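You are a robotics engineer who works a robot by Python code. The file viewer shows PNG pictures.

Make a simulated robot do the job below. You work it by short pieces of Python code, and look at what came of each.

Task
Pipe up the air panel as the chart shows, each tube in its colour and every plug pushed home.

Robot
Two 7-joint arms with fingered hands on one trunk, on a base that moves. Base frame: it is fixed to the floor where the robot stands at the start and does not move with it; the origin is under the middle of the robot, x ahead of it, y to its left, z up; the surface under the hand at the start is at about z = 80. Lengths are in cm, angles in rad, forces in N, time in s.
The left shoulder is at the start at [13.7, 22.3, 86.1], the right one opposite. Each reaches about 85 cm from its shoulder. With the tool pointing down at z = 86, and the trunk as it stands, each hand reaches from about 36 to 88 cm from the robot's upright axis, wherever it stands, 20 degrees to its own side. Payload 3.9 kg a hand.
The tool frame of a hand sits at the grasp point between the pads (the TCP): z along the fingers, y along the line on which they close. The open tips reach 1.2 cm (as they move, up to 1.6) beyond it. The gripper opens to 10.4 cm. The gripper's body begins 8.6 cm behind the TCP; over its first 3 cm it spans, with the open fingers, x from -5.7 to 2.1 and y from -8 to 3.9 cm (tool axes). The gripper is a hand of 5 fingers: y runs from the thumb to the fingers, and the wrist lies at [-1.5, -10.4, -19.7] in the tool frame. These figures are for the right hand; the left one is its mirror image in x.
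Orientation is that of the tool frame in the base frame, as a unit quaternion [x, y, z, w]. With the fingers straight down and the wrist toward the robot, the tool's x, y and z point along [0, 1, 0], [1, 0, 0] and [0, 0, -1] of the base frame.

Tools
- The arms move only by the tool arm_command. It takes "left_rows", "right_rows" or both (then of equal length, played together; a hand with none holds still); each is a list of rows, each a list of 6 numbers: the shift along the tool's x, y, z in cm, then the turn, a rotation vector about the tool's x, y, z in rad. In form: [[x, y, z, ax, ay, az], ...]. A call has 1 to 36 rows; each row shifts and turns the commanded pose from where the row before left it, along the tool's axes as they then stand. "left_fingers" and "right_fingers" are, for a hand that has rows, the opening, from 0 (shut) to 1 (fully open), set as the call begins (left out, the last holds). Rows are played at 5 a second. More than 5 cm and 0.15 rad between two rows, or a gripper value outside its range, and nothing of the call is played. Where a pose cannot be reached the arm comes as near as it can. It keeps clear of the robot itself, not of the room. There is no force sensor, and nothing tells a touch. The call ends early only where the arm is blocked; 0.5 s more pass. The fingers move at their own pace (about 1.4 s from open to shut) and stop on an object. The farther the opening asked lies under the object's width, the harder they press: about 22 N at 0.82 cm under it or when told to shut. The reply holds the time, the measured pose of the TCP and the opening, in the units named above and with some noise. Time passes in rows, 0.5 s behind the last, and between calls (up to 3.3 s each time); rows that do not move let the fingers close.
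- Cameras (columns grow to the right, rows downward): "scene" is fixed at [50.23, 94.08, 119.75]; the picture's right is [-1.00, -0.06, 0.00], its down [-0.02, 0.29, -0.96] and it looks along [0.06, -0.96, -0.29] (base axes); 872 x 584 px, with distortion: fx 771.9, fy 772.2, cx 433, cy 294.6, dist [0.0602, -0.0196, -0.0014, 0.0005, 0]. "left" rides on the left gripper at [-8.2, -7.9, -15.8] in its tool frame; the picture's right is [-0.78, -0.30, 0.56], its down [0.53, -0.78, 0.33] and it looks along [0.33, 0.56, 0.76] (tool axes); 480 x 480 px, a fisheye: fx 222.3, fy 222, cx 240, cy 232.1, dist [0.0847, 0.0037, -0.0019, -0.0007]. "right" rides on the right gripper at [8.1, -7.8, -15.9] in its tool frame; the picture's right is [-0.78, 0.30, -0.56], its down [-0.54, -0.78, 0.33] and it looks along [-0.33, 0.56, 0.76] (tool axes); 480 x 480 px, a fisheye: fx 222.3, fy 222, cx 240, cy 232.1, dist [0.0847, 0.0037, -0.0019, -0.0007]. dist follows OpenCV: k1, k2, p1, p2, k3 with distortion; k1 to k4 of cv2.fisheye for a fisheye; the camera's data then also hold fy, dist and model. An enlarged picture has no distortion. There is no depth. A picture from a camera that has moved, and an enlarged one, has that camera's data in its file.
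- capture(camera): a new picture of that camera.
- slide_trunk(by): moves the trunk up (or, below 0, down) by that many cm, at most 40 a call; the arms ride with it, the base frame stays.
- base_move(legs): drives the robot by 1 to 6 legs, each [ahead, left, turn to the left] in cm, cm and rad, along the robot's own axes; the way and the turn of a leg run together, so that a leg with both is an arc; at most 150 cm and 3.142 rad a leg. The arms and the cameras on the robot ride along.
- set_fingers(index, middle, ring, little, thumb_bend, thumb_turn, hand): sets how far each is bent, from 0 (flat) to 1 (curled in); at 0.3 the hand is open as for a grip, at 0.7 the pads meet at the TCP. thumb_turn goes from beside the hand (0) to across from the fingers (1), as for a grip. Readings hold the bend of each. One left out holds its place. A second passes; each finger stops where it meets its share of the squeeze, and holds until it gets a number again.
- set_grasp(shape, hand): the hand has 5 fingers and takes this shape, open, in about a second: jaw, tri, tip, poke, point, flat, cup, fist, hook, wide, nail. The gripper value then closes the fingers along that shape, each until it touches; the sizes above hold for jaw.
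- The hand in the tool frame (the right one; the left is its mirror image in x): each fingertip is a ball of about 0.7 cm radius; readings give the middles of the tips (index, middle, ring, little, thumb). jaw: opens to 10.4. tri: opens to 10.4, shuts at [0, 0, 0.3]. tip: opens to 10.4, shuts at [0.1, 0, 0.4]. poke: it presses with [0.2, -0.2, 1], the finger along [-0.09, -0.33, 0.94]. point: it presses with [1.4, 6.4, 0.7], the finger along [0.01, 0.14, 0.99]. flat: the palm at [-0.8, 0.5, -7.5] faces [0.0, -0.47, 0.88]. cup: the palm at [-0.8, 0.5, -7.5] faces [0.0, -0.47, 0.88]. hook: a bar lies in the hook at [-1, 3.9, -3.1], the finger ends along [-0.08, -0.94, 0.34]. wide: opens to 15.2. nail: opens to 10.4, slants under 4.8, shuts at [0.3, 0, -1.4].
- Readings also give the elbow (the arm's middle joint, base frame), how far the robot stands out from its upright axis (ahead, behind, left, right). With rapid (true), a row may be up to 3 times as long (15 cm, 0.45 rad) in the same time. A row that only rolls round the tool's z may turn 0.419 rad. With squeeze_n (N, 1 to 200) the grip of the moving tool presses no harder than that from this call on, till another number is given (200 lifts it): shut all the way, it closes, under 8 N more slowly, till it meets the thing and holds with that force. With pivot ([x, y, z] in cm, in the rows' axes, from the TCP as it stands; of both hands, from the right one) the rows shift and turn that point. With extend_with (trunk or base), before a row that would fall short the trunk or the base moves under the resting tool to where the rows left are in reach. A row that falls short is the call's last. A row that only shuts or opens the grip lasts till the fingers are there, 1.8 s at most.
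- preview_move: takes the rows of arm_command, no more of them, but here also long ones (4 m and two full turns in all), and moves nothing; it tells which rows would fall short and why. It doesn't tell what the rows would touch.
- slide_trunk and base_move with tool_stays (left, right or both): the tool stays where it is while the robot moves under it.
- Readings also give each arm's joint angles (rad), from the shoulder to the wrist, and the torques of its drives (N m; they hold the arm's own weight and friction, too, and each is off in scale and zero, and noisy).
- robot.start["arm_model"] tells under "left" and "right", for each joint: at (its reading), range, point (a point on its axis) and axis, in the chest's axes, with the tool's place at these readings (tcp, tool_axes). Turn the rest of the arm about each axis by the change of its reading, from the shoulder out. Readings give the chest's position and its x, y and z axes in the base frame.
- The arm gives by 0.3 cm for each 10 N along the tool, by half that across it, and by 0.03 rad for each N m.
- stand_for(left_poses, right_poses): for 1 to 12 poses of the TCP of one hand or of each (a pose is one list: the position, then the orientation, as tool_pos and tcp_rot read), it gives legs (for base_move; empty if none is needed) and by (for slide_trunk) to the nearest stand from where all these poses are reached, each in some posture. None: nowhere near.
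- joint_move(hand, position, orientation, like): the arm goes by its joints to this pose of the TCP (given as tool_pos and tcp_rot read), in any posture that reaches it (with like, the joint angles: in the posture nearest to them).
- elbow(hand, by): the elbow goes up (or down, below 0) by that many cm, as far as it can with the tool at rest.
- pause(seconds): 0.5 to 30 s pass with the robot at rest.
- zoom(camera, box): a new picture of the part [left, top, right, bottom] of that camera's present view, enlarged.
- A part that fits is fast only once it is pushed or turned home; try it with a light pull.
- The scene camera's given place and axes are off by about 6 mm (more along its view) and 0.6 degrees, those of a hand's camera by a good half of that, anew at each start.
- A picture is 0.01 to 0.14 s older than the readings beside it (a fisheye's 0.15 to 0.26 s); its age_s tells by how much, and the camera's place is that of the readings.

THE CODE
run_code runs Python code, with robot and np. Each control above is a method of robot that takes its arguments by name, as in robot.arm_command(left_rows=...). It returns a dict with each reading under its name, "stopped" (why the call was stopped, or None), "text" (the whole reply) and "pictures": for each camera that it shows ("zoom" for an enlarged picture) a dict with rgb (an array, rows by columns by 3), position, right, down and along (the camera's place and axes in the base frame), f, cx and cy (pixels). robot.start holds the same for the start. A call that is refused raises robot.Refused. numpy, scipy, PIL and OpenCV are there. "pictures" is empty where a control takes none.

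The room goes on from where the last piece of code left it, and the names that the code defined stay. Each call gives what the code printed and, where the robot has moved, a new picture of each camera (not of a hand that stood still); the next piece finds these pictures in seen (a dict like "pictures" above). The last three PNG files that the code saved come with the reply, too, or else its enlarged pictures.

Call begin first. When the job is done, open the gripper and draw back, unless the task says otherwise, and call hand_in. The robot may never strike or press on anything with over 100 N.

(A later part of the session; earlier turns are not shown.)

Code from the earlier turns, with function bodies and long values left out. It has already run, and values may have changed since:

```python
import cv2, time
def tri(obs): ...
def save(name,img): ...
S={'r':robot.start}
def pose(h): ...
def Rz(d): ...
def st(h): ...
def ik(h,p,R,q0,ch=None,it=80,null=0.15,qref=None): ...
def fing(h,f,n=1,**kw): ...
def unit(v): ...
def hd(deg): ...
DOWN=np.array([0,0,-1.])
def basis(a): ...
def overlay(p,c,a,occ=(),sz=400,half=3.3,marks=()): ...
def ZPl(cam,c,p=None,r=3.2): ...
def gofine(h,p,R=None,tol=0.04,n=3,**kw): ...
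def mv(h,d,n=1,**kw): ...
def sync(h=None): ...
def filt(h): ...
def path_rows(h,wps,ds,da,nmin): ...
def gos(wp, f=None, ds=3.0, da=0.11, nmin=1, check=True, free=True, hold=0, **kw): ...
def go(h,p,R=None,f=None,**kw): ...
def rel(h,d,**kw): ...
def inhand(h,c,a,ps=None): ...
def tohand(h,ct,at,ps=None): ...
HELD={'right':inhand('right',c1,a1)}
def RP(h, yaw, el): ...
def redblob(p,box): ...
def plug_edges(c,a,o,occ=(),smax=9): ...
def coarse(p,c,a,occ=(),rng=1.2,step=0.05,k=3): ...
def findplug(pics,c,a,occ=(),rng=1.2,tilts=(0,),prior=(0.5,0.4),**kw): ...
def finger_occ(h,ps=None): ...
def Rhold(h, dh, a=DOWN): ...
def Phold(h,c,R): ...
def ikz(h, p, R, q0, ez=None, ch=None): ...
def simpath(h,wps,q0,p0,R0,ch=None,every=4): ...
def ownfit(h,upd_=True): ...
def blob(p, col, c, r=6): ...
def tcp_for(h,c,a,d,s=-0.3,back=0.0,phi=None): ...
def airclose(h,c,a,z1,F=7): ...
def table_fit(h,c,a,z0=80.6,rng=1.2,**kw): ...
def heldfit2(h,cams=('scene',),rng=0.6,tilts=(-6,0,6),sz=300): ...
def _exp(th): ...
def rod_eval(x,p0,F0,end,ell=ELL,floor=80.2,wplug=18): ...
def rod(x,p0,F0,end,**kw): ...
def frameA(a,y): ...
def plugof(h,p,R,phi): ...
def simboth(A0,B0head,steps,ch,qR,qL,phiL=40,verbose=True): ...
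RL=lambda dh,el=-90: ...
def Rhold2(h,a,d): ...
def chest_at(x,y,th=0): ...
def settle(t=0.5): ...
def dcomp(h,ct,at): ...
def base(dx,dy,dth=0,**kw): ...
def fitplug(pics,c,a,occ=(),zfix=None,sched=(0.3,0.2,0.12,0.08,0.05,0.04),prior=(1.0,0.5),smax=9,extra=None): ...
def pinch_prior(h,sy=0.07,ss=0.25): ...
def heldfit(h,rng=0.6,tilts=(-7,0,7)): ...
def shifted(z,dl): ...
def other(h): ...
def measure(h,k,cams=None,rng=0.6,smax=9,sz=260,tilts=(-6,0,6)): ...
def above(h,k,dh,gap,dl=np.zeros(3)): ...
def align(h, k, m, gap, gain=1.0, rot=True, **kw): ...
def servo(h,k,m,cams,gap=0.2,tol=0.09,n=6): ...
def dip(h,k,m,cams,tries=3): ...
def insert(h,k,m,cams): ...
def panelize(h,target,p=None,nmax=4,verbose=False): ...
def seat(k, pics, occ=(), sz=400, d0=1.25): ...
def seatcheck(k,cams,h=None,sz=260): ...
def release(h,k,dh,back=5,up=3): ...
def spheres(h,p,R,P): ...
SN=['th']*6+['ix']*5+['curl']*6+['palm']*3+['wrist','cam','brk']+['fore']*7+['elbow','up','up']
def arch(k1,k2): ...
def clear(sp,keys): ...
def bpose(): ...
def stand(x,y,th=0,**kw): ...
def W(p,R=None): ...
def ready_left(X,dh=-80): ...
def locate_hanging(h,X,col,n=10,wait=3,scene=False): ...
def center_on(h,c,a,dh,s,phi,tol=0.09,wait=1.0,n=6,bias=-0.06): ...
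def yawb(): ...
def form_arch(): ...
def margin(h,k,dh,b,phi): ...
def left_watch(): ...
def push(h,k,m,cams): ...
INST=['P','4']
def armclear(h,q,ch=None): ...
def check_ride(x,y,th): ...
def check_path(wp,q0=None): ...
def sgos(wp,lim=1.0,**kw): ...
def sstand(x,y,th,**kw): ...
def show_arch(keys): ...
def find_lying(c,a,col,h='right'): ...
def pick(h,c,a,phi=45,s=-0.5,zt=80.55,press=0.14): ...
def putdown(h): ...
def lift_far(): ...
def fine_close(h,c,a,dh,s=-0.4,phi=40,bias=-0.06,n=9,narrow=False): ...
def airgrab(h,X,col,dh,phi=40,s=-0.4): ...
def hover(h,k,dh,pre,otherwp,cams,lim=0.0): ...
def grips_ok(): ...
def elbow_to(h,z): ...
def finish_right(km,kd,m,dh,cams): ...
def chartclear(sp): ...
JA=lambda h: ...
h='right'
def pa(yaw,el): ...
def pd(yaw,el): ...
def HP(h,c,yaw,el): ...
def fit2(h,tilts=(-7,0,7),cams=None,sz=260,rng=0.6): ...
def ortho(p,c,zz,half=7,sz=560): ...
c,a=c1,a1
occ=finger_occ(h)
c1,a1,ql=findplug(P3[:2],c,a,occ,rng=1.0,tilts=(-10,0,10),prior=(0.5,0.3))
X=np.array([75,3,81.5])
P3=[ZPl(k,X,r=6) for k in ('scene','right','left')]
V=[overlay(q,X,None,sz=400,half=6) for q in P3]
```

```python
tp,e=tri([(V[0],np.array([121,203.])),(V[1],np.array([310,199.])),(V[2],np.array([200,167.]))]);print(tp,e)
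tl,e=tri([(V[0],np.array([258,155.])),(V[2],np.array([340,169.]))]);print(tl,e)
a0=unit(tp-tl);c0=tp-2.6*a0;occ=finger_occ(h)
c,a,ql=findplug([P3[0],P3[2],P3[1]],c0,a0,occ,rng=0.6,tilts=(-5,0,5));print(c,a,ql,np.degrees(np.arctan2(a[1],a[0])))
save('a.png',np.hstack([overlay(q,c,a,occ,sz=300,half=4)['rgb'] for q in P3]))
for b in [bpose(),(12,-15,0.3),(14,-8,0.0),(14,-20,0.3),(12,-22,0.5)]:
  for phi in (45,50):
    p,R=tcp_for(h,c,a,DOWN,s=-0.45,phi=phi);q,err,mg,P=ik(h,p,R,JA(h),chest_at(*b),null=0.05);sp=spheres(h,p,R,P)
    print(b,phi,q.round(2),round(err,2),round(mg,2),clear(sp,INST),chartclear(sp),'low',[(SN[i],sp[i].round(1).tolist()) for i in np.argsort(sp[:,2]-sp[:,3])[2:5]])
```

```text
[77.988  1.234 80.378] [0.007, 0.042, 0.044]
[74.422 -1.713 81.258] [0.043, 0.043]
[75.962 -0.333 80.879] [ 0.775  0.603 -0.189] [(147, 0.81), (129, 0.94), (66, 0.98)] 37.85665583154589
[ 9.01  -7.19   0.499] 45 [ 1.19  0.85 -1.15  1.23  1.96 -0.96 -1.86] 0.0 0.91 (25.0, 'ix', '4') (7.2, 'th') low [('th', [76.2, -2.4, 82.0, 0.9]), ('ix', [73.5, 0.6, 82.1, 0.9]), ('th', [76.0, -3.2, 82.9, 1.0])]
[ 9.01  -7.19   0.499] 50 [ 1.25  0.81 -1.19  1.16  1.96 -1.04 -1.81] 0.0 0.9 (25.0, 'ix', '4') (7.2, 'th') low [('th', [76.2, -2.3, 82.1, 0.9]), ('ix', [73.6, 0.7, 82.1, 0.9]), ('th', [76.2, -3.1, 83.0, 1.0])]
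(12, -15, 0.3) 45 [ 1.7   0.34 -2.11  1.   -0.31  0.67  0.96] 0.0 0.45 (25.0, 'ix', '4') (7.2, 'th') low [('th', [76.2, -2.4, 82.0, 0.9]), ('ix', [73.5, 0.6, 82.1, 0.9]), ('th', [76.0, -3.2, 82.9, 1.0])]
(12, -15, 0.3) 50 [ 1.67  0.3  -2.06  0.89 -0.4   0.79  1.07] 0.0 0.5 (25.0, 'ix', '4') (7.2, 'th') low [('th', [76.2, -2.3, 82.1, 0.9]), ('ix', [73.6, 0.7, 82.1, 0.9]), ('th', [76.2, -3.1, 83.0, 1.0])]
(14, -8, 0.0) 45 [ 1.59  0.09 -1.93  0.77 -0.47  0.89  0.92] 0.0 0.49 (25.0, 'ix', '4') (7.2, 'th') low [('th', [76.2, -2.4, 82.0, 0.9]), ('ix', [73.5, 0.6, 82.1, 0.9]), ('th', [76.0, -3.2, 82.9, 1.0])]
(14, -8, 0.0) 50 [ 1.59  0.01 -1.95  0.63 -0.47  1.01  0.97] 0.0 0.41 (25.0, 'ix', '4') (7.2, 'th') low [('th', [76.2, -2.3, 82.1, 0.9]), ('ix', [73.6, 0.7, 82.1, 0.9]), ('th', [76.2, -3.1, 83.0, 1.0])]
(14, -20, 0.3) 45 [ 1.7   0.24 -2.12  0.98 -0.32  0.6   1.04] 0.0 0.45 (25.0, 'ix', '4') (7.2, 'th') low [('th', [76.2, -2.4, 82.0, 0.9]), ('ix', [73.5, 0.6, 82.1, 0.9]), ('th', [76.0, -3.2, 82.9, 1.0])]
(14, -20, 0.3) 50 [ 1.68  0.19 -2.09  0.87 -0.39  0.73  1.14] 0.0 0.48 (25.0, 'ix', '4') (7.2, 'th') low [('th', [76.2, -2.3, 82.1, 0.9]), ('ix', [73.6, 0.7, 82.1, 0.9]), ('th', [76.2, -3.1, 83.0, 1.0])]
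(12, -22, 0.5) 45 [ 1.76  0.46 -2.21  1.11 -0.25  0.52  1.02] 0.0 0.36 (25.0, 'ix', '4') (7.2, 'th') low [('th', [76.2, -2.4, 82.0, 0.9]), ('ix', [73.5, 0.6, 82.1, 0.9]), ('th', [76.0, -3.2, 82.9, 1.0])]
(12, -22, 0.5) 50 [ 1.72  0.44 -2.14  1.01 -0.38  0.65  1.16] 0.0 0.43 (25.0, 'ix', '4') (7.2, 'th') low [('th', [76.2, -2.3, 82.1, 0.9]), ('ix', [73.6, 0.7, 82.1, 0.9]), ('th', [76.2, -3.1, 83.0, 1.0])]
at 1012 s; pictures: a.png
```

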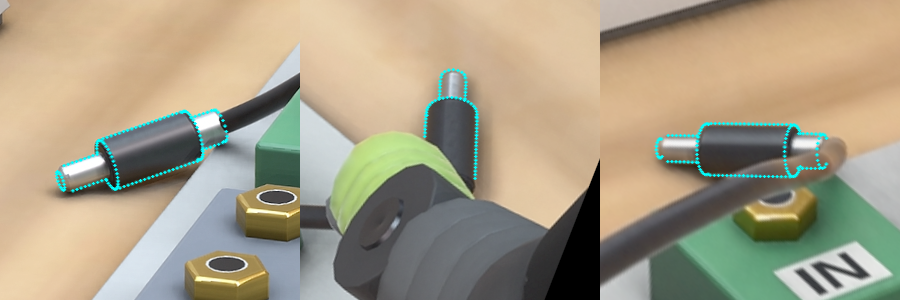

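```python
PH=56;ag=Rz(-5)@a
p,R=tcp_for(h,c,ag,DOWN,s=-0.4,phi=PH)
sgos({h:[(p+[-1,-2,14],R),(p+[0.3,0,3.0],R)]},f={h:0.2},ds=2,da=0.1,hold=1);settle();st(h)
occ=finger_occ(h);P2=[ZPl(k,c,r=4) for k in ('right','scene')]
c1,a1,ql=findplug(P2,c,a,occ,rng=0.8,tilts=(-5,0,5),prior=(0.5,0.3));print(c1,a1,ql)
c3,a3,ql=findplug(P2[:1],c,a,occ,rng=0.8,tilts=(-5,0,5),prior=(0.3,0.1));print(c3,a3,ql)
save('a.png',np.hstack([overlay(q,c1,a1,occ,sz=300,half=4)['rgb'] for q in P2]))
```

```text
clear (25.2, 'ix', '4', 'right', (np.float64(76.0), np.float64(-1.0), np.float64(84.0)))
right [75.74 -0.62 84.43] z [ 0.325  0.216 -0.921] y [-0.542  0.841  0.006] w 2.3 q [1.56, 0.829, -1.625, 1.162, 2.213, -0.969, -1.7]
[76.058 -0.578 80.78 ] [ 0.771  0.61  -0.181] [(120, 0.79), (148, 0.89)]
[76.153 -0.499 80.756] [ 0.762  0.614 -0.206] [(130, 0.89)]
at 1019 s; pictures: scene, right, a.png
```

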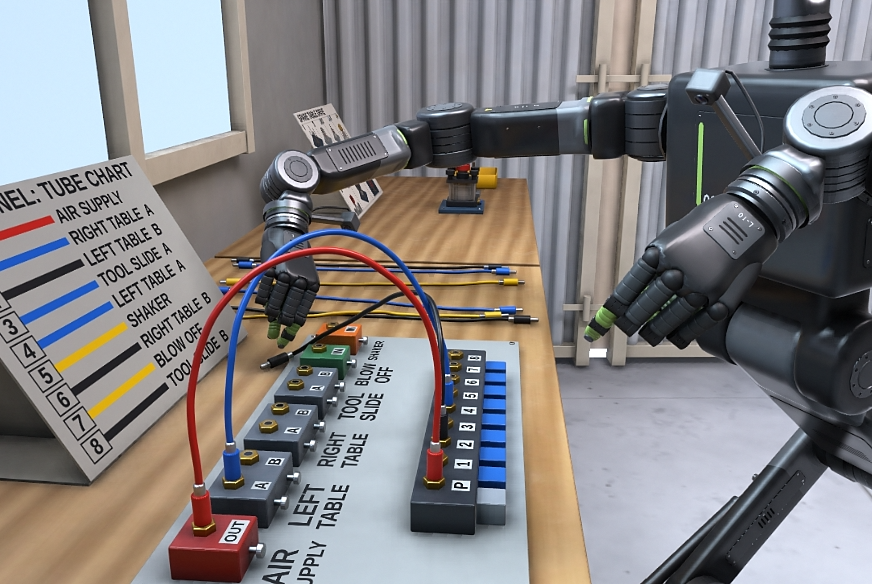

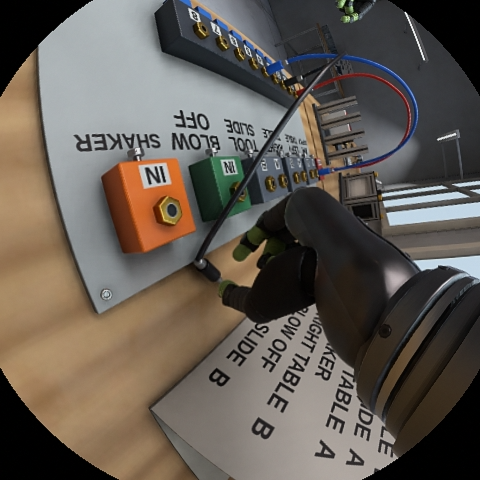

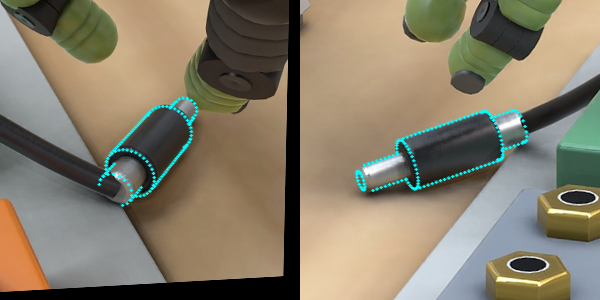

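```python
c,a=(c1+c3)/2,unit(a1+a3);ag=Rz(-4)@a
p,R=tcp_for(h,c,ag,DOWN,s=-0.35,phi=PH);go(h,p+[0.15,0,1.0],R,ds=0.7);go(h,p,R,ds=0.3,hold=1,free=False);settle();print(pose(h)[0]-p)
occ=finger_occ(h);P2=[ZPl(k,c,r=3.5) for k in ('right','scene')]
c1,a1,ql=findplug(P2,c,a,occ,rng=0.5,prior=(0.3,0.1));t=inhand(h,c1,a1);print(c1,a1,ql,t[0],dcomp(h,*t))
c3,a3,ql=findplug(P2[:1],c,a,occ,rng=0.5,prior=(0.1,0.1));t=inhand(h,c3,a3);print(c3,a3,ql,t[0],dcomp(h,*t))
save('a.png',np.hstack([overlay(q,c1,a1,occ,sz=300,half=4)['rgb'] for q in P2]))
```

```text
[0.119 0.014 0.258]
[76.103 -0.594 80.8  ] [ 0.756  0.621 -0.208] [(97, 0.81), (87, 0.87)] [-0.019 -0.07   0.77 ] {'off': 0.25, 's': -0.26, 'phi': 54.7, 'sep': 3.43}
[76.194 -0.545 80.801] [ 0.762  0.616 -0.201] [(99, 0.89)] [-0.114 -0.081  0.809] {'off': 0.23, 's': -0.36, 'phi': 55.0, 'sep': 3.43}
at 1022 s; pictures: scene, right, a.png
```

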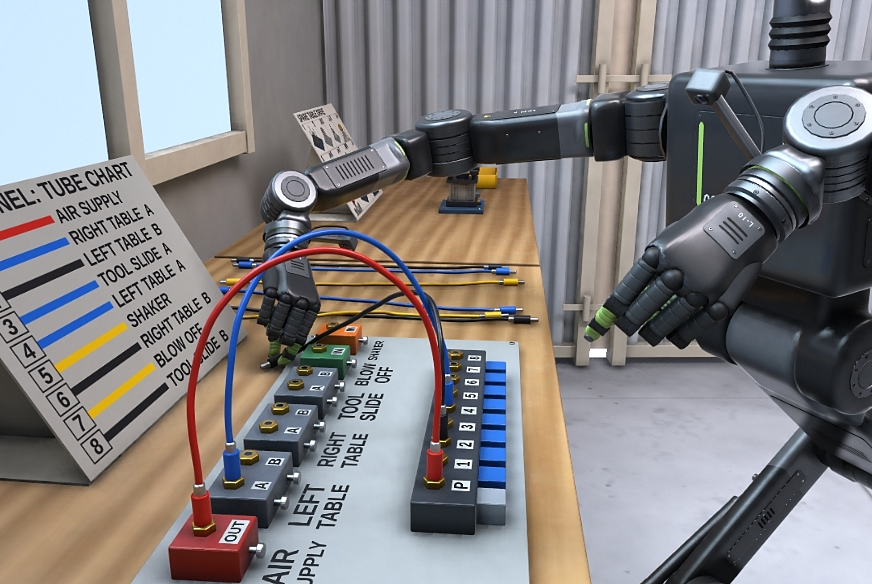

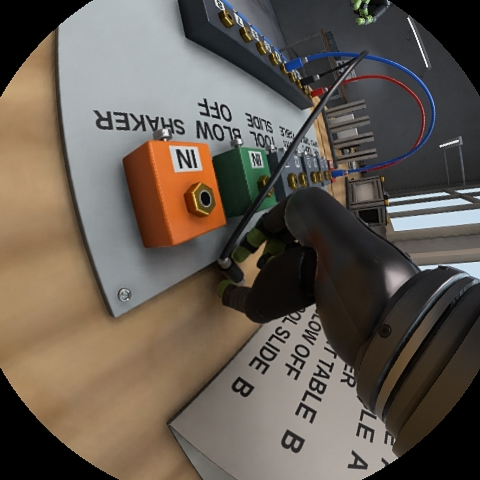

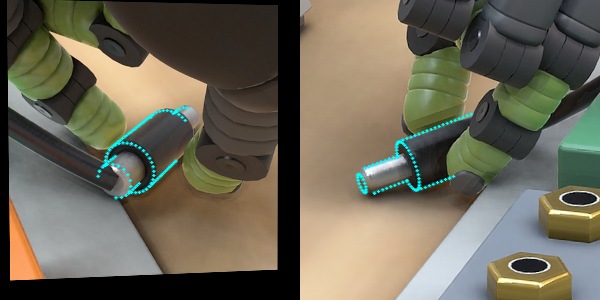

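```python
p0=pose(h)[0];rel(h,[0,0,-0.17],ds=0.3,hold=2,free=False);settle();print(pose(h)[0]-p0)
HELD[h]=inhand(h,c3,a3);print(dcomp(h,*HELD[h]))
fing(h,0,2,squeeze_n=5);im0=heldfit(h)[0]
fing(h,0,2,squeeze_n=200);rel(h,[0.6,-0.3,3],ds=0.7,hold=1);settle()
t,im=fit2(h,cams=['right','scene'],sz=220);save('a.png',np.hstack([im0,im]));HELD[h]=t
```

```text
[ 0.09 -0.02 -0.06]
{'off': 0.18, 's': -0.29, 'phi': 55.1, 'sep': 3.55}
right 1025.3 [-0.06 -0.21  0.65] [-0.83  0.05  0.56] [(87, 0.85)] {'off': 0.13, 's': -0.22, 'phi': 55.8, 'sep': 2.43}
1028.0 [ 0.08 -0.4   0.56] [-0.8   0.09  0.59] world [ 0.75  0.62 -0.23] [(80, 0.86), (85, 0.8)] {'off': 0.13, 's': -0.03, 'phi': 53.7, 'sep': 2.31}
at 1028 s; pictures: scene, right, a.png
```

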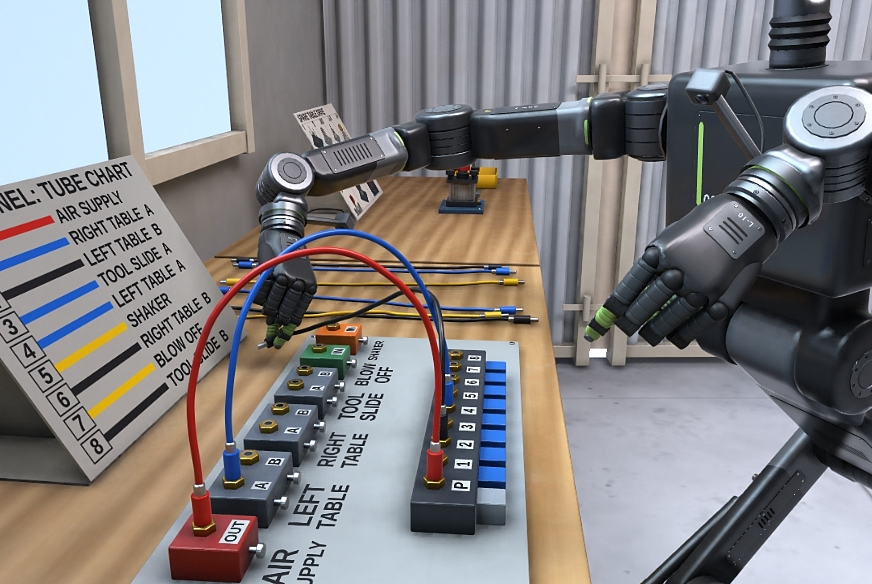

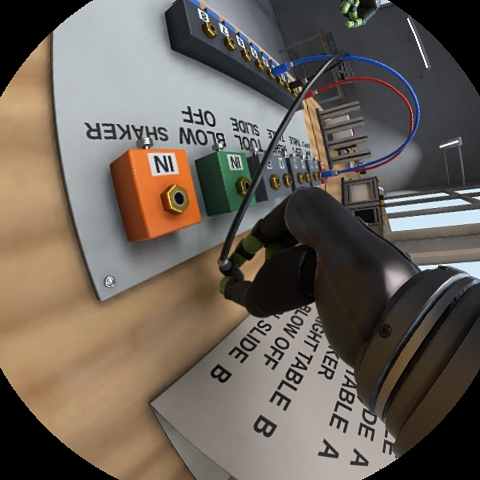

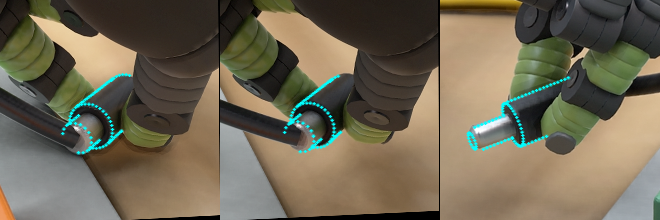

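```python
HELD[h]=(np.array([0.0,-0.22,0.6]),unit([-0.82,0.03,0.57]))
wp=[HP(h,[76,0,92],10,-18),HP(h,[73,9,106],-35,-38),HP(h,[71.5,20,103],-55,-68)]
R=Rhold(h,118);wp+=[(Phold(h,[70.6,27.5,94],R),R),above(h,'LB',118,1.5)]
for p,R in wp:
    q,err,mg,P=ik(h,p,R,JA(h),null=0.05);sp=spheres(h,p,R,P);print(q.round(2),round(err,2),clear(sp,INST),chartclear(sp))
sgos({h:wp},lim=0,ds=1.6,da=0.1,hold=2);settle();st(h);print(S['r']['right_elbow'])
m=measure(h,'LB',['left','scene','right'],sz=300);save('a.png',m['im'])
```

```text
[ 1.64  0.85 -1.48  1.32  1.82 -1.   -0.93] 0.0 (24.2, 'ix', '4') (12.3, 'th')
[ 1.98  0.57 -1.6   1.16  1.7  -1.17  0.2 ] 0.0 (19.9, 'ix', '4') (20.6, 'curl')
[ 1.84  0.45 -1.6   1.05  1.82 -0.88  0.66] 0.0 (11.2, 'th', '4') (18.9, 'curl')
[ 1.55  0.36 -1.55  0.97  1.94 -0.47  0.69] 0.0 (6.2, 'ix', '4') (14.3, 'palm')
[ 1.42  0.17 -1.4   0.69  1.96 -0.49  0.47] 0.0 (2.6, 'ix', '4') (11.9, 'palm')
clear (2.6, 'ix', '4', 'right', (np.float64(71.0), np.float64(31.0), np.float64(89.0)))
right [71.11 31.25 88.84] z [-0.4    0.717 -0.57 ] y [ 0.883  0.468 -0.031] w 0.63 q [1.501, 0.192, -1.63, 0.721, 2.215, -0.407, 0.417]
[53.5, -13.43, 105.48]
1037.7 tip-port [ 0.38 -0.41  1.67] axis [ 0.077 -0.118 -0.99 ] [(106, 0.96), (119, 0.89), (90, 0.91)] {'off': -0.18, 's': 0.03, 'phi': 63.3, 'sep': 2.48}
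at 1038 s; pictures: scene, right, a.png
```

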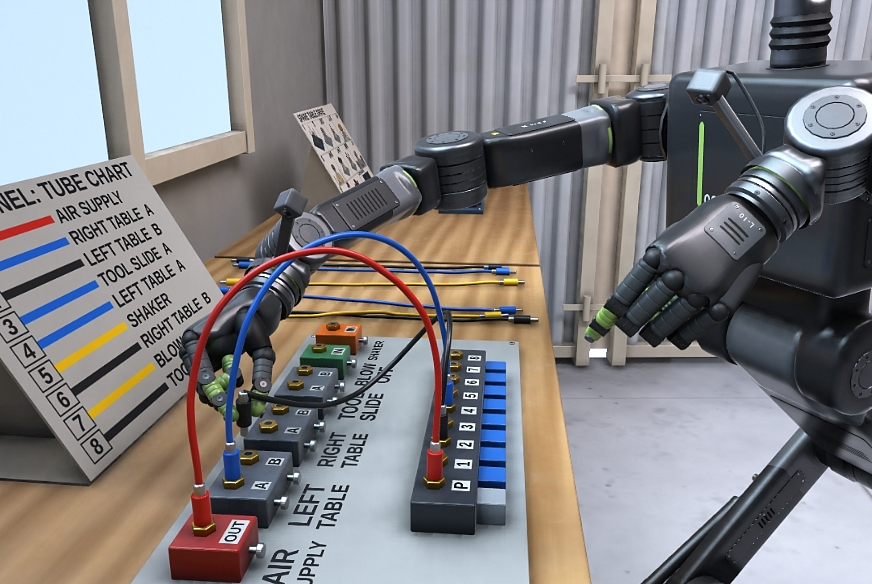

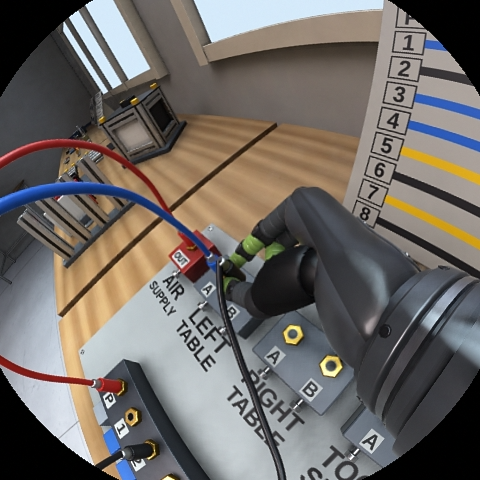

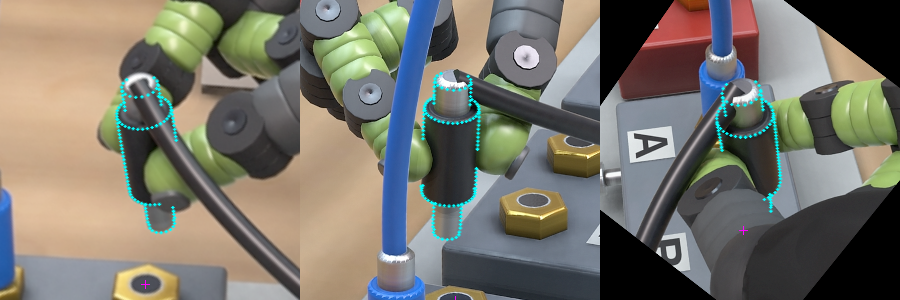

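```python
X=np.array([61,22,92.])
zs=ZPl('scene',X,r=15);zl=ZPl('left',X,r=15)
save('a.png',zs['rgb']);save('b.png',cv2.resize(zl['rgb'],None,fx=1.5,fy=1.5))
cc,aa=tohand(h,*HELD[h]);T=cc-2.1*aa
save('c.png',np.hstack([overlay(ZPl(k,T,r=3),T,None,sz=350,half=3)['rgb'] for k in ('left','scene','right')]))
```

```text
at 1042 s; pictures: a.png, b.png, c.png
```

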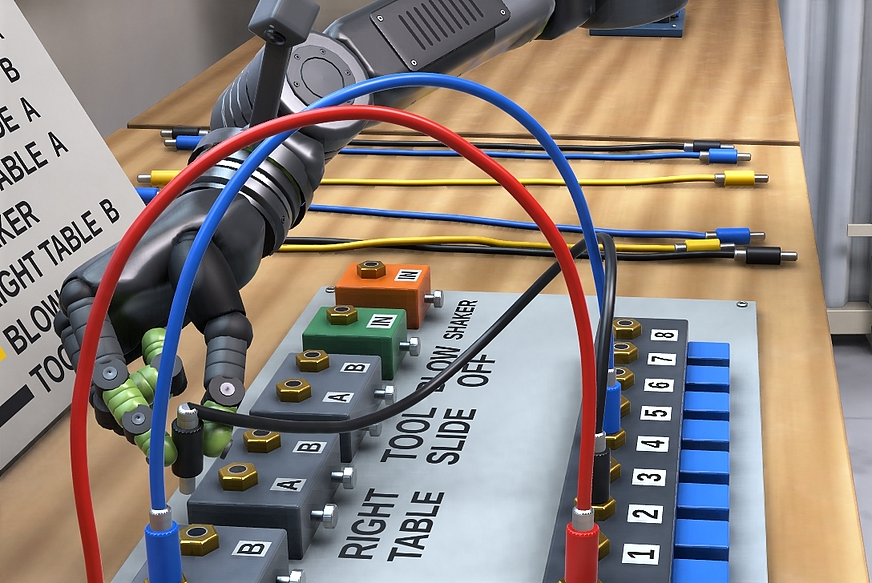

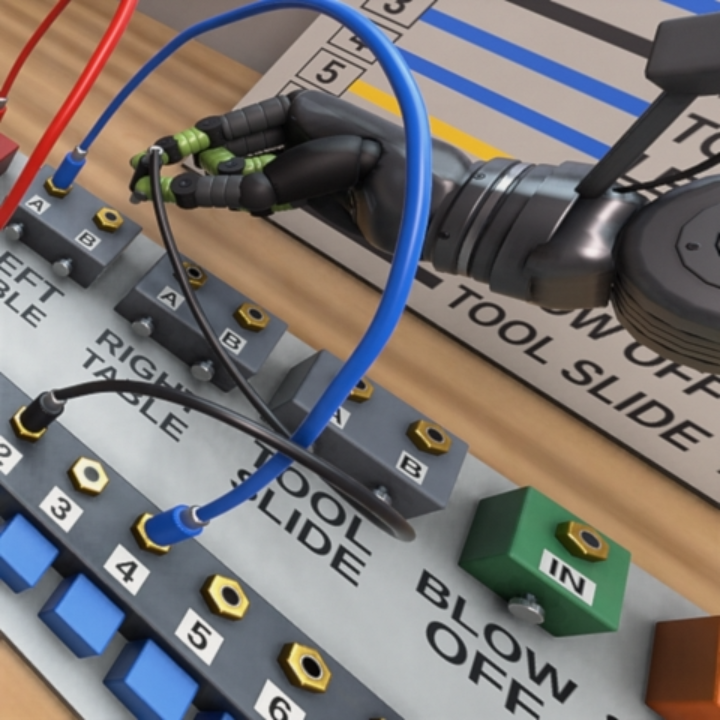

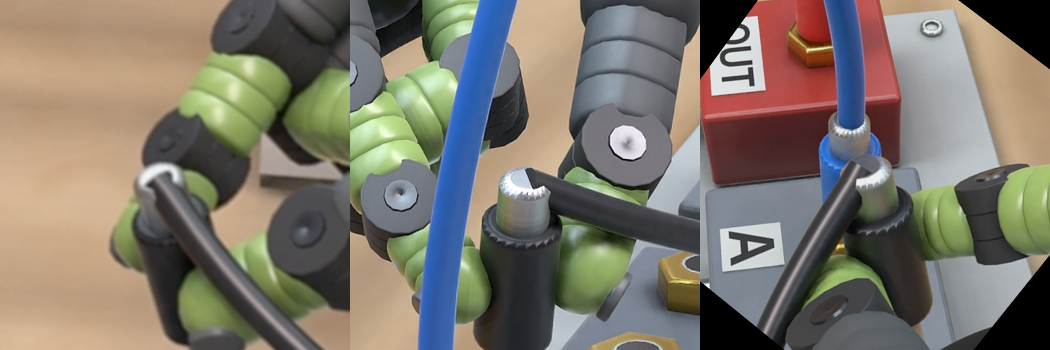

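```python
wp=[HP(h,[71,27,96],-60,-80),HP(h,[73,17,105],-45,-45),HP(h,[77,10,110],-35,-5)]
sgos({h:wp},lim=0,ds=1.8,da=0.1,hold=2);settle();st(h)
t,im=fit2(h,cams=['right','scene','left'],sz=300);save('a.png',im)
```

```text
clear (3.6, 'ix', '4', 'right', (np.float64(71.0), np.float64(30.0), np.float64(91.0)))
right [ 77.11  10.11 110.36] z [ 0.295 -0.23  -0.927] y [ 0.607  0.795 -0.004] w 0.51 q [2.281, 0.347, -2.108, 1.096, 1.719, -1.021, 0.185]
views disagree [0.35, 0.27, 0.504]
1050.8 [ 0.25 -0.03  0.15] [-0.93  0.14  0.33] world [ 0.87 -0.49  0.04] [(51, 0.71), (66, 0.7), (0, 0)] {'off': -0.18, 's': 0.26, 'phi': 70.4, 'sep': 2.11}
at 1051 s; pictures: scene, right, a.png
```

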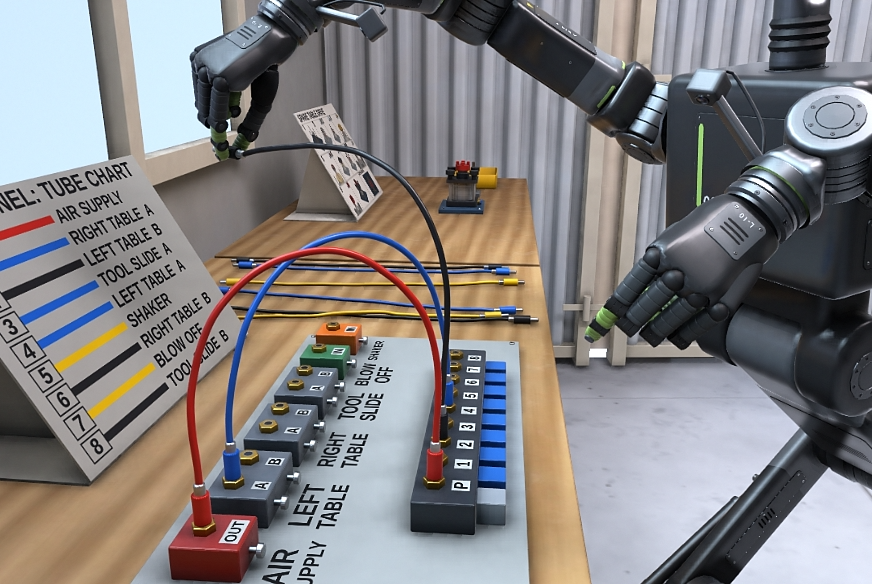

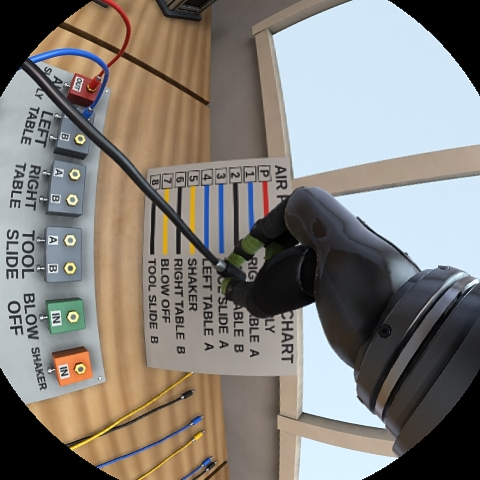

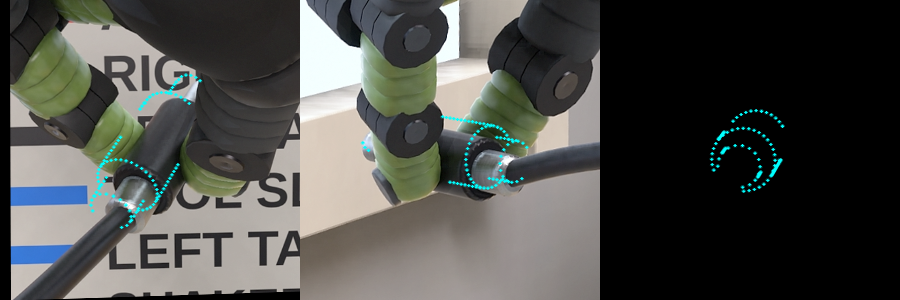

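```python
t,im=fit2(h,cams=['right','scene'],sz=400,tilts=(-10,0,10));HELD[h]=t
cc,aa=tohand(h,*t);T=cc-4*aa
save('a.png',np.vstack([im,np.hstack([overlay(ZPl(k,T,r=7),T,None,sz=400,half=7)['rgb'] for k in ('right','scene')])]));print(S['r']['right_fingertips'])
```

```text
1050.8 [ 0.04 -0.2   0.58] [-0.94  0.12  0.32] world [ 0.86 -0.51  0.06] [(89, 0.85), (84, 0.79)] {'off': 0.15, 's': -0.04, 'phi': 71.5, 'sep': 2.11}
[[0.24, 0.75, 0.48], [-0.85, -0.27, -5.95], [-2.49, -0.47, -6.64], [-3.66, -0.51, -7.07], [-0.08, -1.36, 0.29]]
at 1052 s; pictures: a.png
```

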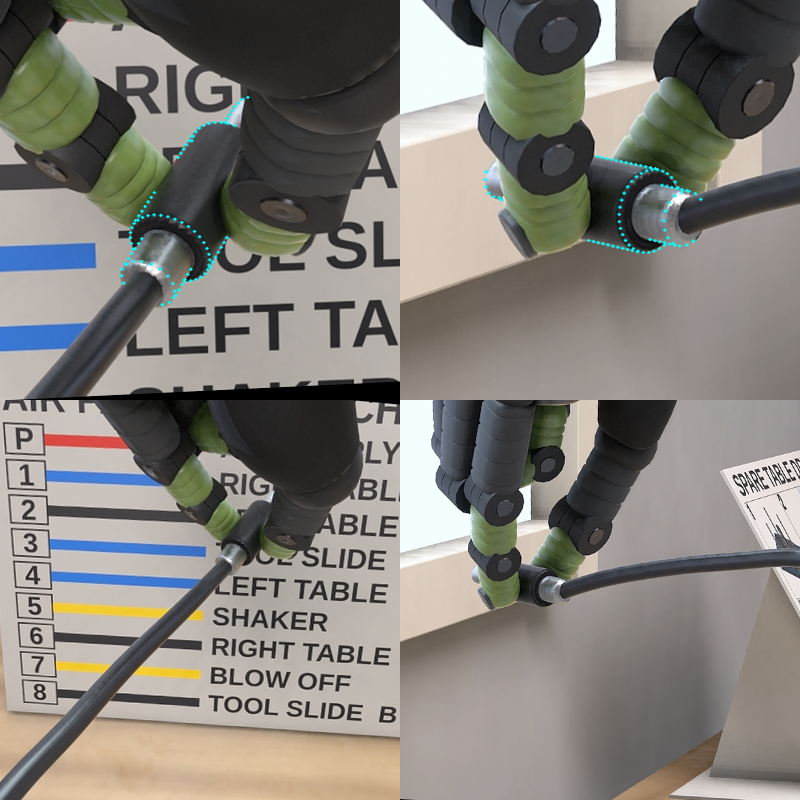

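```python
sgos({h:[HP(h,[74,12,106],-35,-60)]},lim=0,ds=1.8,da=0.1,hold=2);settle();st(h)
t,im=fit2(h,cams=['right','scene'],sz=400,tilts=(-10,0,10));HELD[h]=t
cc,aa=tohand(h,*t);T=cc-4*aa
save('a.png',np.vstack([im,np.hstack([overlay(ZPl(k,T,r=7),T,None,sz=400,half=7)['rgb'] for k in ('right','scene')])]));print(S['r']['right_fingertips'])
```

```text
clear (18.7, 'ix', '4', 'right', (np.float64(74.0), np.float64(12.0), np.float64(106.0)))
right [ 74.42  11.97 106.48] z [-0.563  0.348 -0.749] y [ 0.619  0.779 -0.103] w 0.51 q [1.887, 0.426, -1.676, 0.599, 2.419, -1.267, -0.009]
1055.7 [ 0.05 -0.37  0.48] [-0.97  0.08  0.21] world [ 0.46 -0.37 -0.81] [(85, 0.73), (104, 0.76)] {'off': 0.06, 's': 0.01, 'phi': 77.6, 'sep': 2.23}
[[0.24, 0.75, 0.48], [-0.85, -0.27, -5.95], [-2.49, -0.47, -6.64], [-3.66, -0.51, -7.07], [-0.13, -1.48, 0.36]]
at 1056 s; pictures: scene, right, a.png
```

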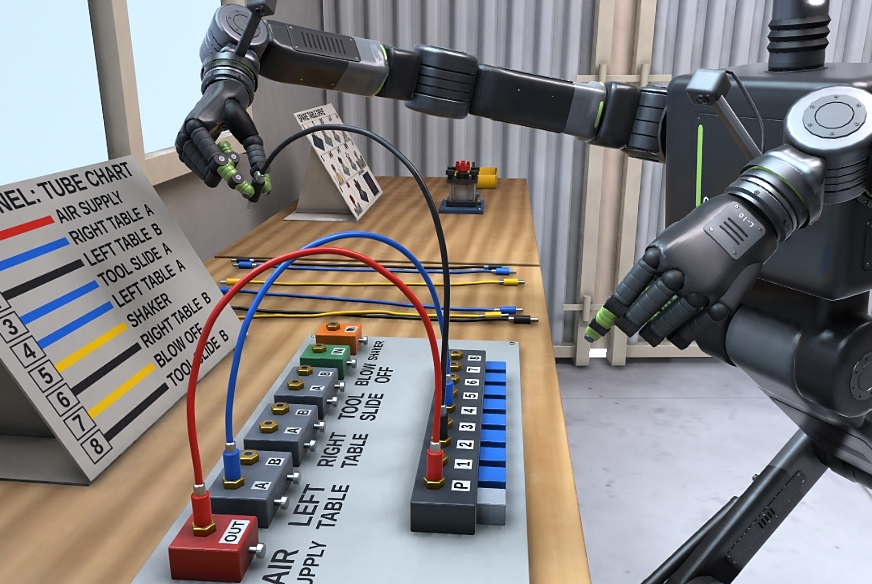

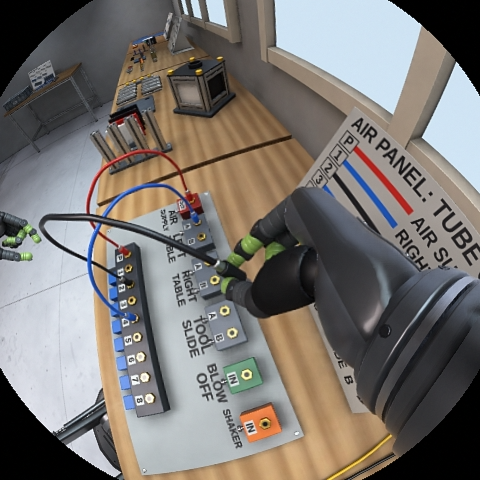

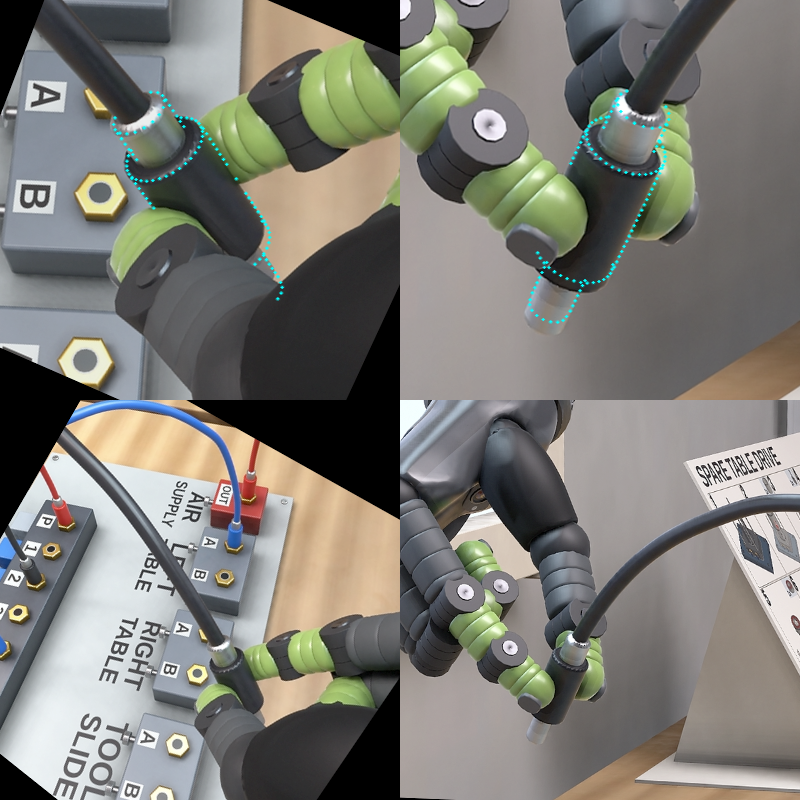

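```python
sgos({h:[HP(h,[71,10,102],-40,-2)]},lim=0,ds=1.8,da=0.12,hold=2);settle();st(h)
ims=[]
for i in range(3):
    t,im=fit2(h,cams=['right','scene'],sz=220,tilts=(-10,0,10));HELD[h]=t;ims.append(im)
    d=dcomp(h,*t)
    if d['phi']<52 or abs(d['off'])>0.35 or i==2: break
    settle(2)
save('a.png',np.vstack(ims))
```

```text
clear (16.2, 'cam', '4', 'right', (np.float64(71.0), np.float64(10.0), np.float64(102.0)))
right [ 71.24  10.48 102.54] z [ 0.126 -0.127 -0.984] y [ 0.704  0.71  -0.002] w 0.52 q [2.262, 0.443, -2.159, 1.417, 1.627, -0.918, 0.628]
1058.5 [-0.2 -0.4  0.6] [-0.95  0.07  0.3 ] world [ 0.75 -0.65 -0.13] [(93, 0.8), (83, 0.87)] {'off': 0.1, 's': -0.27, 'phi': 72.4, 'sep': 2.39}
1060.5 [-0.34 -0.38  0.63] [-0.95  0.11  0.31] world [ 0.78 -0.62 -0.13] [(90, 0.88), (85, 0.86)] {'off': 0.08, 's': -0.4, 'phi': 72.0, 'sep': 2.23}
1062.5 [-0.34 -0.38  0.63] [-0.94  0.11  0.31] world [ 0.78 -0.62 -0.13] [(89, 0.9), (85, 0.84)] {'off': 0.08, 's': -0.4, 'phi': 71.9, 'sep': 2.23}
at 1062 s; pictures: scene, right, a.png
```

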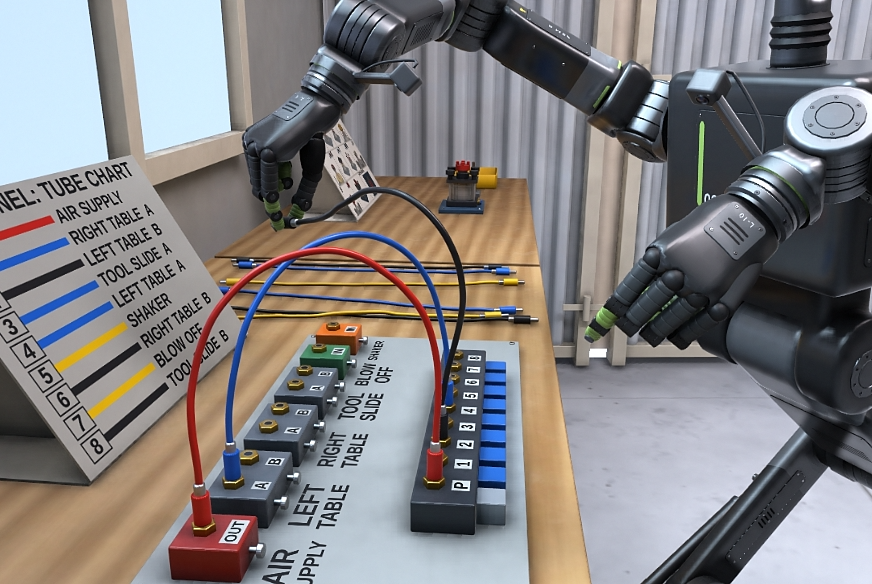

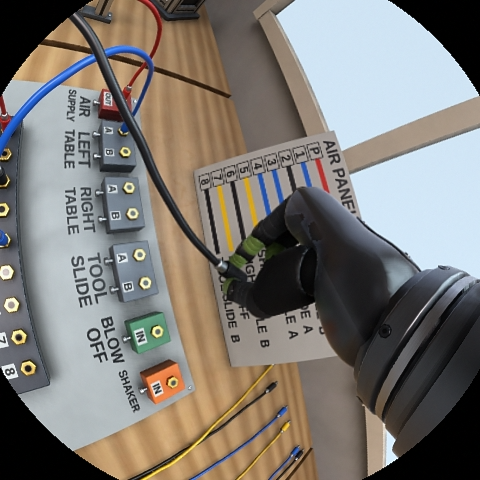

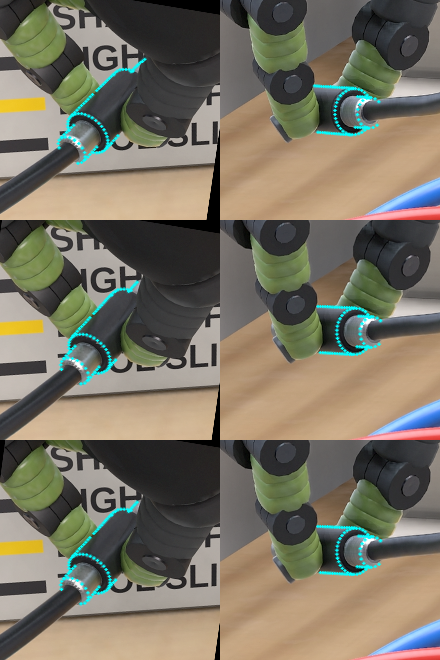

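```python
sgos({h:[HP(h,[71,6,96],-42,0)]},lim=0,ds=1.5,da=0.12,hold=1);settle()
ims=[]
for N in (200,5,3):
    fing(h,0,2,squeeze_n=N);settle(1.0)
    t,im=fit2(h,cams=['right','scene'],sz=220,tilts=(-20,-10,0,10,20));HELD[h]=t;ims.append(im)
    d=dcomp(h,*t)
    if d['phi']<55 or abs(d['off'])>0.3: break
save('a.png',np.vstack(ims))
```

```text
clear (11.7, 'cam', '4', 'right', (np.float64(71.0), np.float64(7.0), np.float64(96.0)))
1065.9 [-0.18 -0.25  0.47] [-0.95  0.1   0.3 ] world [ 0.74 -0.67  0.01] [(94, 0.79), (86, 0.76)] {'off': -0.02, 's': -0.22, 'phi': 72.6, 'sep': 2.23}
1067.8 [-0.06 -0.27  0.5 ] [-0.93  0.06  0.37] world [ 0.71 -0.7  -0.07] [(94, 0.74), (87, 0.83)] {'off': 0.03, 's': -0.12, 'phi': 68.1, 'sep': 2.38}
1070.7 [-0.13 -0.42  0.35] [-0.88 -0.08  0.47] world [ 0.59 -0.79 -0.18] [(81, 0.79), (90, 0.81)] {'off': -0.15, 's': -0.15, 'phi': 61.6, 'sep': 2.38}
at 1071 s; pictures: scene, right, a.png
```

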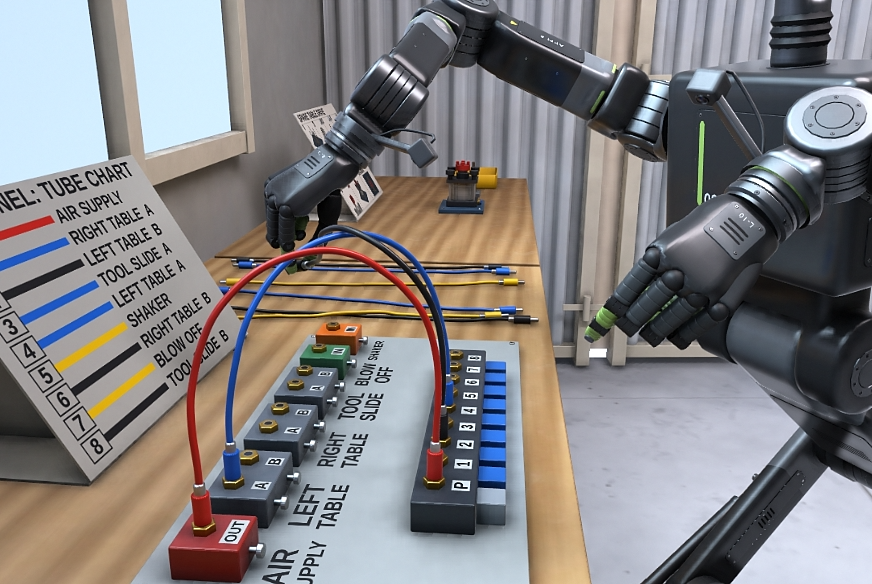

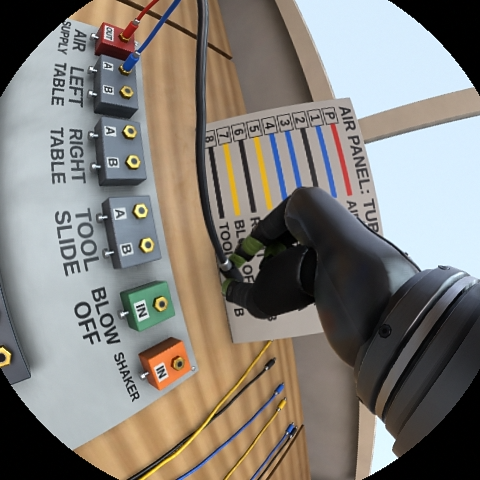

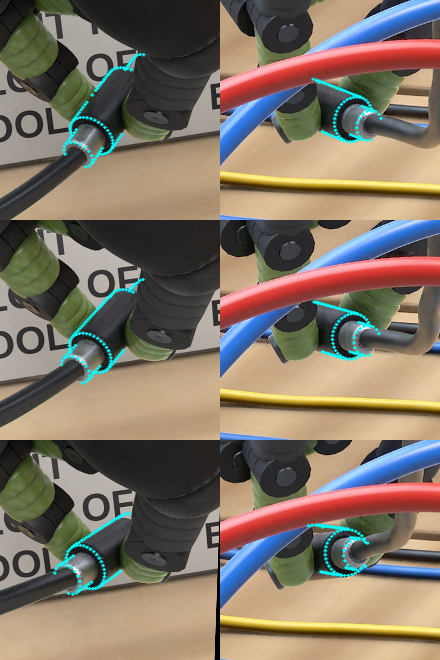

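```python
fing(h,0,2,squeeze_n=10)
HELD[h]=(HELD[h][0],unit(HELD[h][1]*[1,0,1]))
sgos({h:[HP(h,[70,5,96],-58,0)]},lim=0,ds=1.5,da=0.1,hold=1);settle()
ims=[]
for N in (10,3,3,3):
    fing(h,0,2,squeeze_n=N)
    t,im=fit2(h,cams=['right','left'],sz=200,tilts=(-20,-10,0,10,20));HELD[h]=t;ims.append(im)
    d=dcomp(h,*t)
    if d['phi']<50 or abs(d['off'])>0.25: break
fing(h,0,2,squeeze_n=200)
t,im=fit2(h,cams=['right','left'],sz=200,tilts=(-10,0,10));HELD[h]=t;ims.append(im)
save('a.png',np.vstack(ims))
```

```text
clear (7.4, 'cam', '4', 'right', (np.float64(70.0), np.float64(5.0), np.float64(96.0)))
1076.7 [-2.03  1.59  4.49] [-0.74 -0.03  0.68] world [ 0.49 -0.84 -0.24] [(51, 0.73), (0, 0)] {'off': 1.59, 's': -4.24, 'phi': 47.4, 'sep': 2.27}
views disagree [0.281, 0.281]
1077.4 [-4.15  3.7   8.55] [-0.78 -0.06  0.62] world [ 0.47 -0.87 -0.18] [(42, 0.93), (0, 0)] {'off': 3.71, 's': -8.11, 'phi': 51.2, 'sep': 2.21}
at 1077 s; pictures: scene, right, a.png
```

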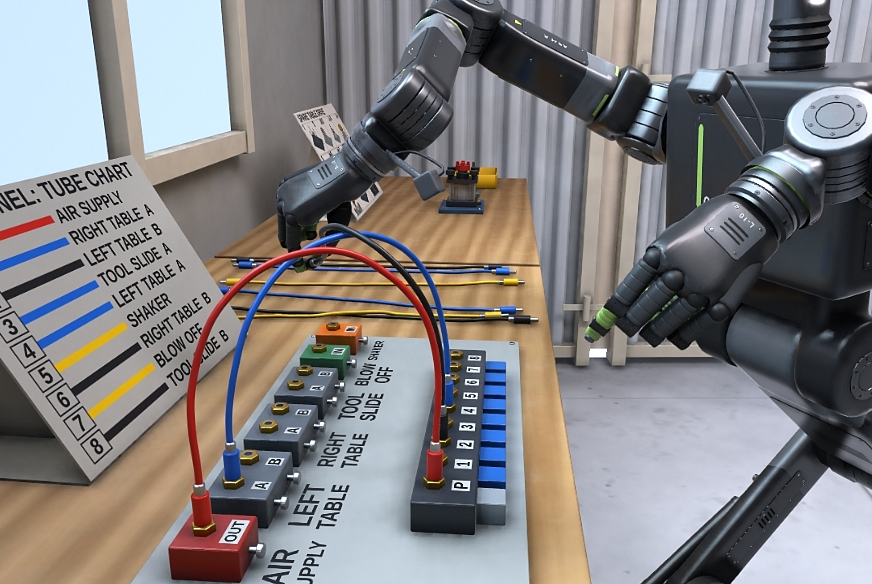

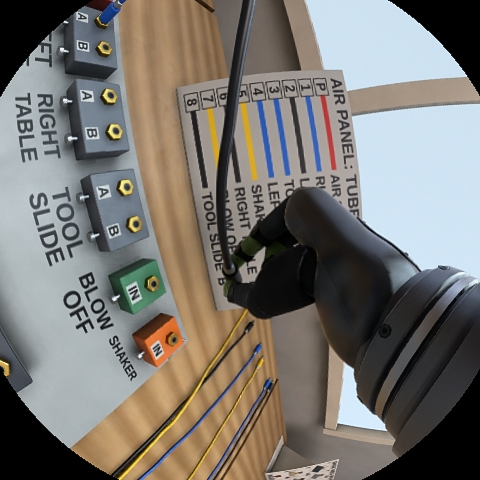

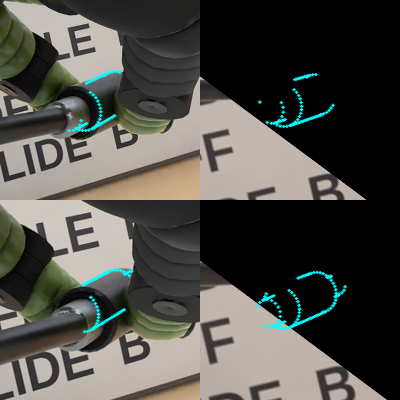

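```python
HELD[h]=(np.array([-0.13,-0.3,0.45]),unit([-0.85,0,0.52]))
im0,_=heldfit(h,tilts=(-15,-7,0,7,15))
t,im=fit2(h,cams=['right','scene'],sz=220,tilts=(-10,0,10));save('a.png',np.hstack([im0,im]));print(S['r']['right_fingertips'])
```

```text
right 1077.4 [-0.1  -0.41  0.56] [-0.7   0.04  0.72] [(92, 0.9)] {'off': -0.01, 's': -0.19, 'phi': 44.1, 'sep': 2.21}
1077.4 [-0.07 -0.36  0.56] [-0.67  0.08  0.74] world [ 0.57 -0.76 -0.32] [(96, 0.86), (96, 0.83)] {'off': 0.01, 's': -0.16, 'phi': 42.5, 'sep': 2.21}
[[0.27, 0.68, 0.54], [-0.77, -0.27, -5.83], [-2.49, -0.43, -6.49], [-3.66, -0.65, -6.97], [-0.36, -1.53, 0.28]]
at 1077 s; pictures: a.png
```

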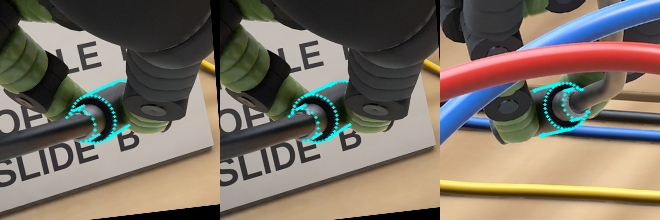

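```python
HELD[h]=(np.array([-0.09,-0.39,0.56]),unit([-0.69,0.05,0.73]))
wp=[HP(h,[72,13,103],-50,-50),HP(h,[71.5,22,100],-55,-78)]
R=Rhold(h,120);wp+=[(Phold(h,[70.6,28.5,94],R),R),above(h,'LB',120,1.5)]
sgos({h:wp},lim=0,ds=1.6,da=0.1,hold=2);settle();st(h);print(S['r']['right_elbow'],S['r']['right_fingertips'])
m=measure(h,'LB',['left','scene','right'],sz=300);save('a.png',m['im'])
```

```text
clear (2.4, 'ix', '4', 'right', (np.float64(71.0), np.float64(31.0), np.float64(89.0)))
right [71.26 31.45 89.13] z [-0.374  0.577 -0.726] y [ 0.864  0.501 -0.046] w 0.38 q [1.531, 0.094, -1.546, 0.59, 1.899, -0.604, 0.517]
[52.16, -10.68, 106.61] [[0.14, 0.83, 0.53], [-0.82, -0.16, -5.9], [-2.49, -0.43, -6.49], [-3.66, -0.65, -6.97], [-0.25, -1.41, 0.34]]
1084.0 tip-port [0.32 0.27 1.63] axis [ 0.038  0.031 -0.999] [(118, 0.97), (130, 0.86), (89, 0.81)] {'off': 0.03, 's': -0.16, 'phi': 42.9, 'sep': 2.24}
at 1084 s; pictures: scene, right, a.png
```

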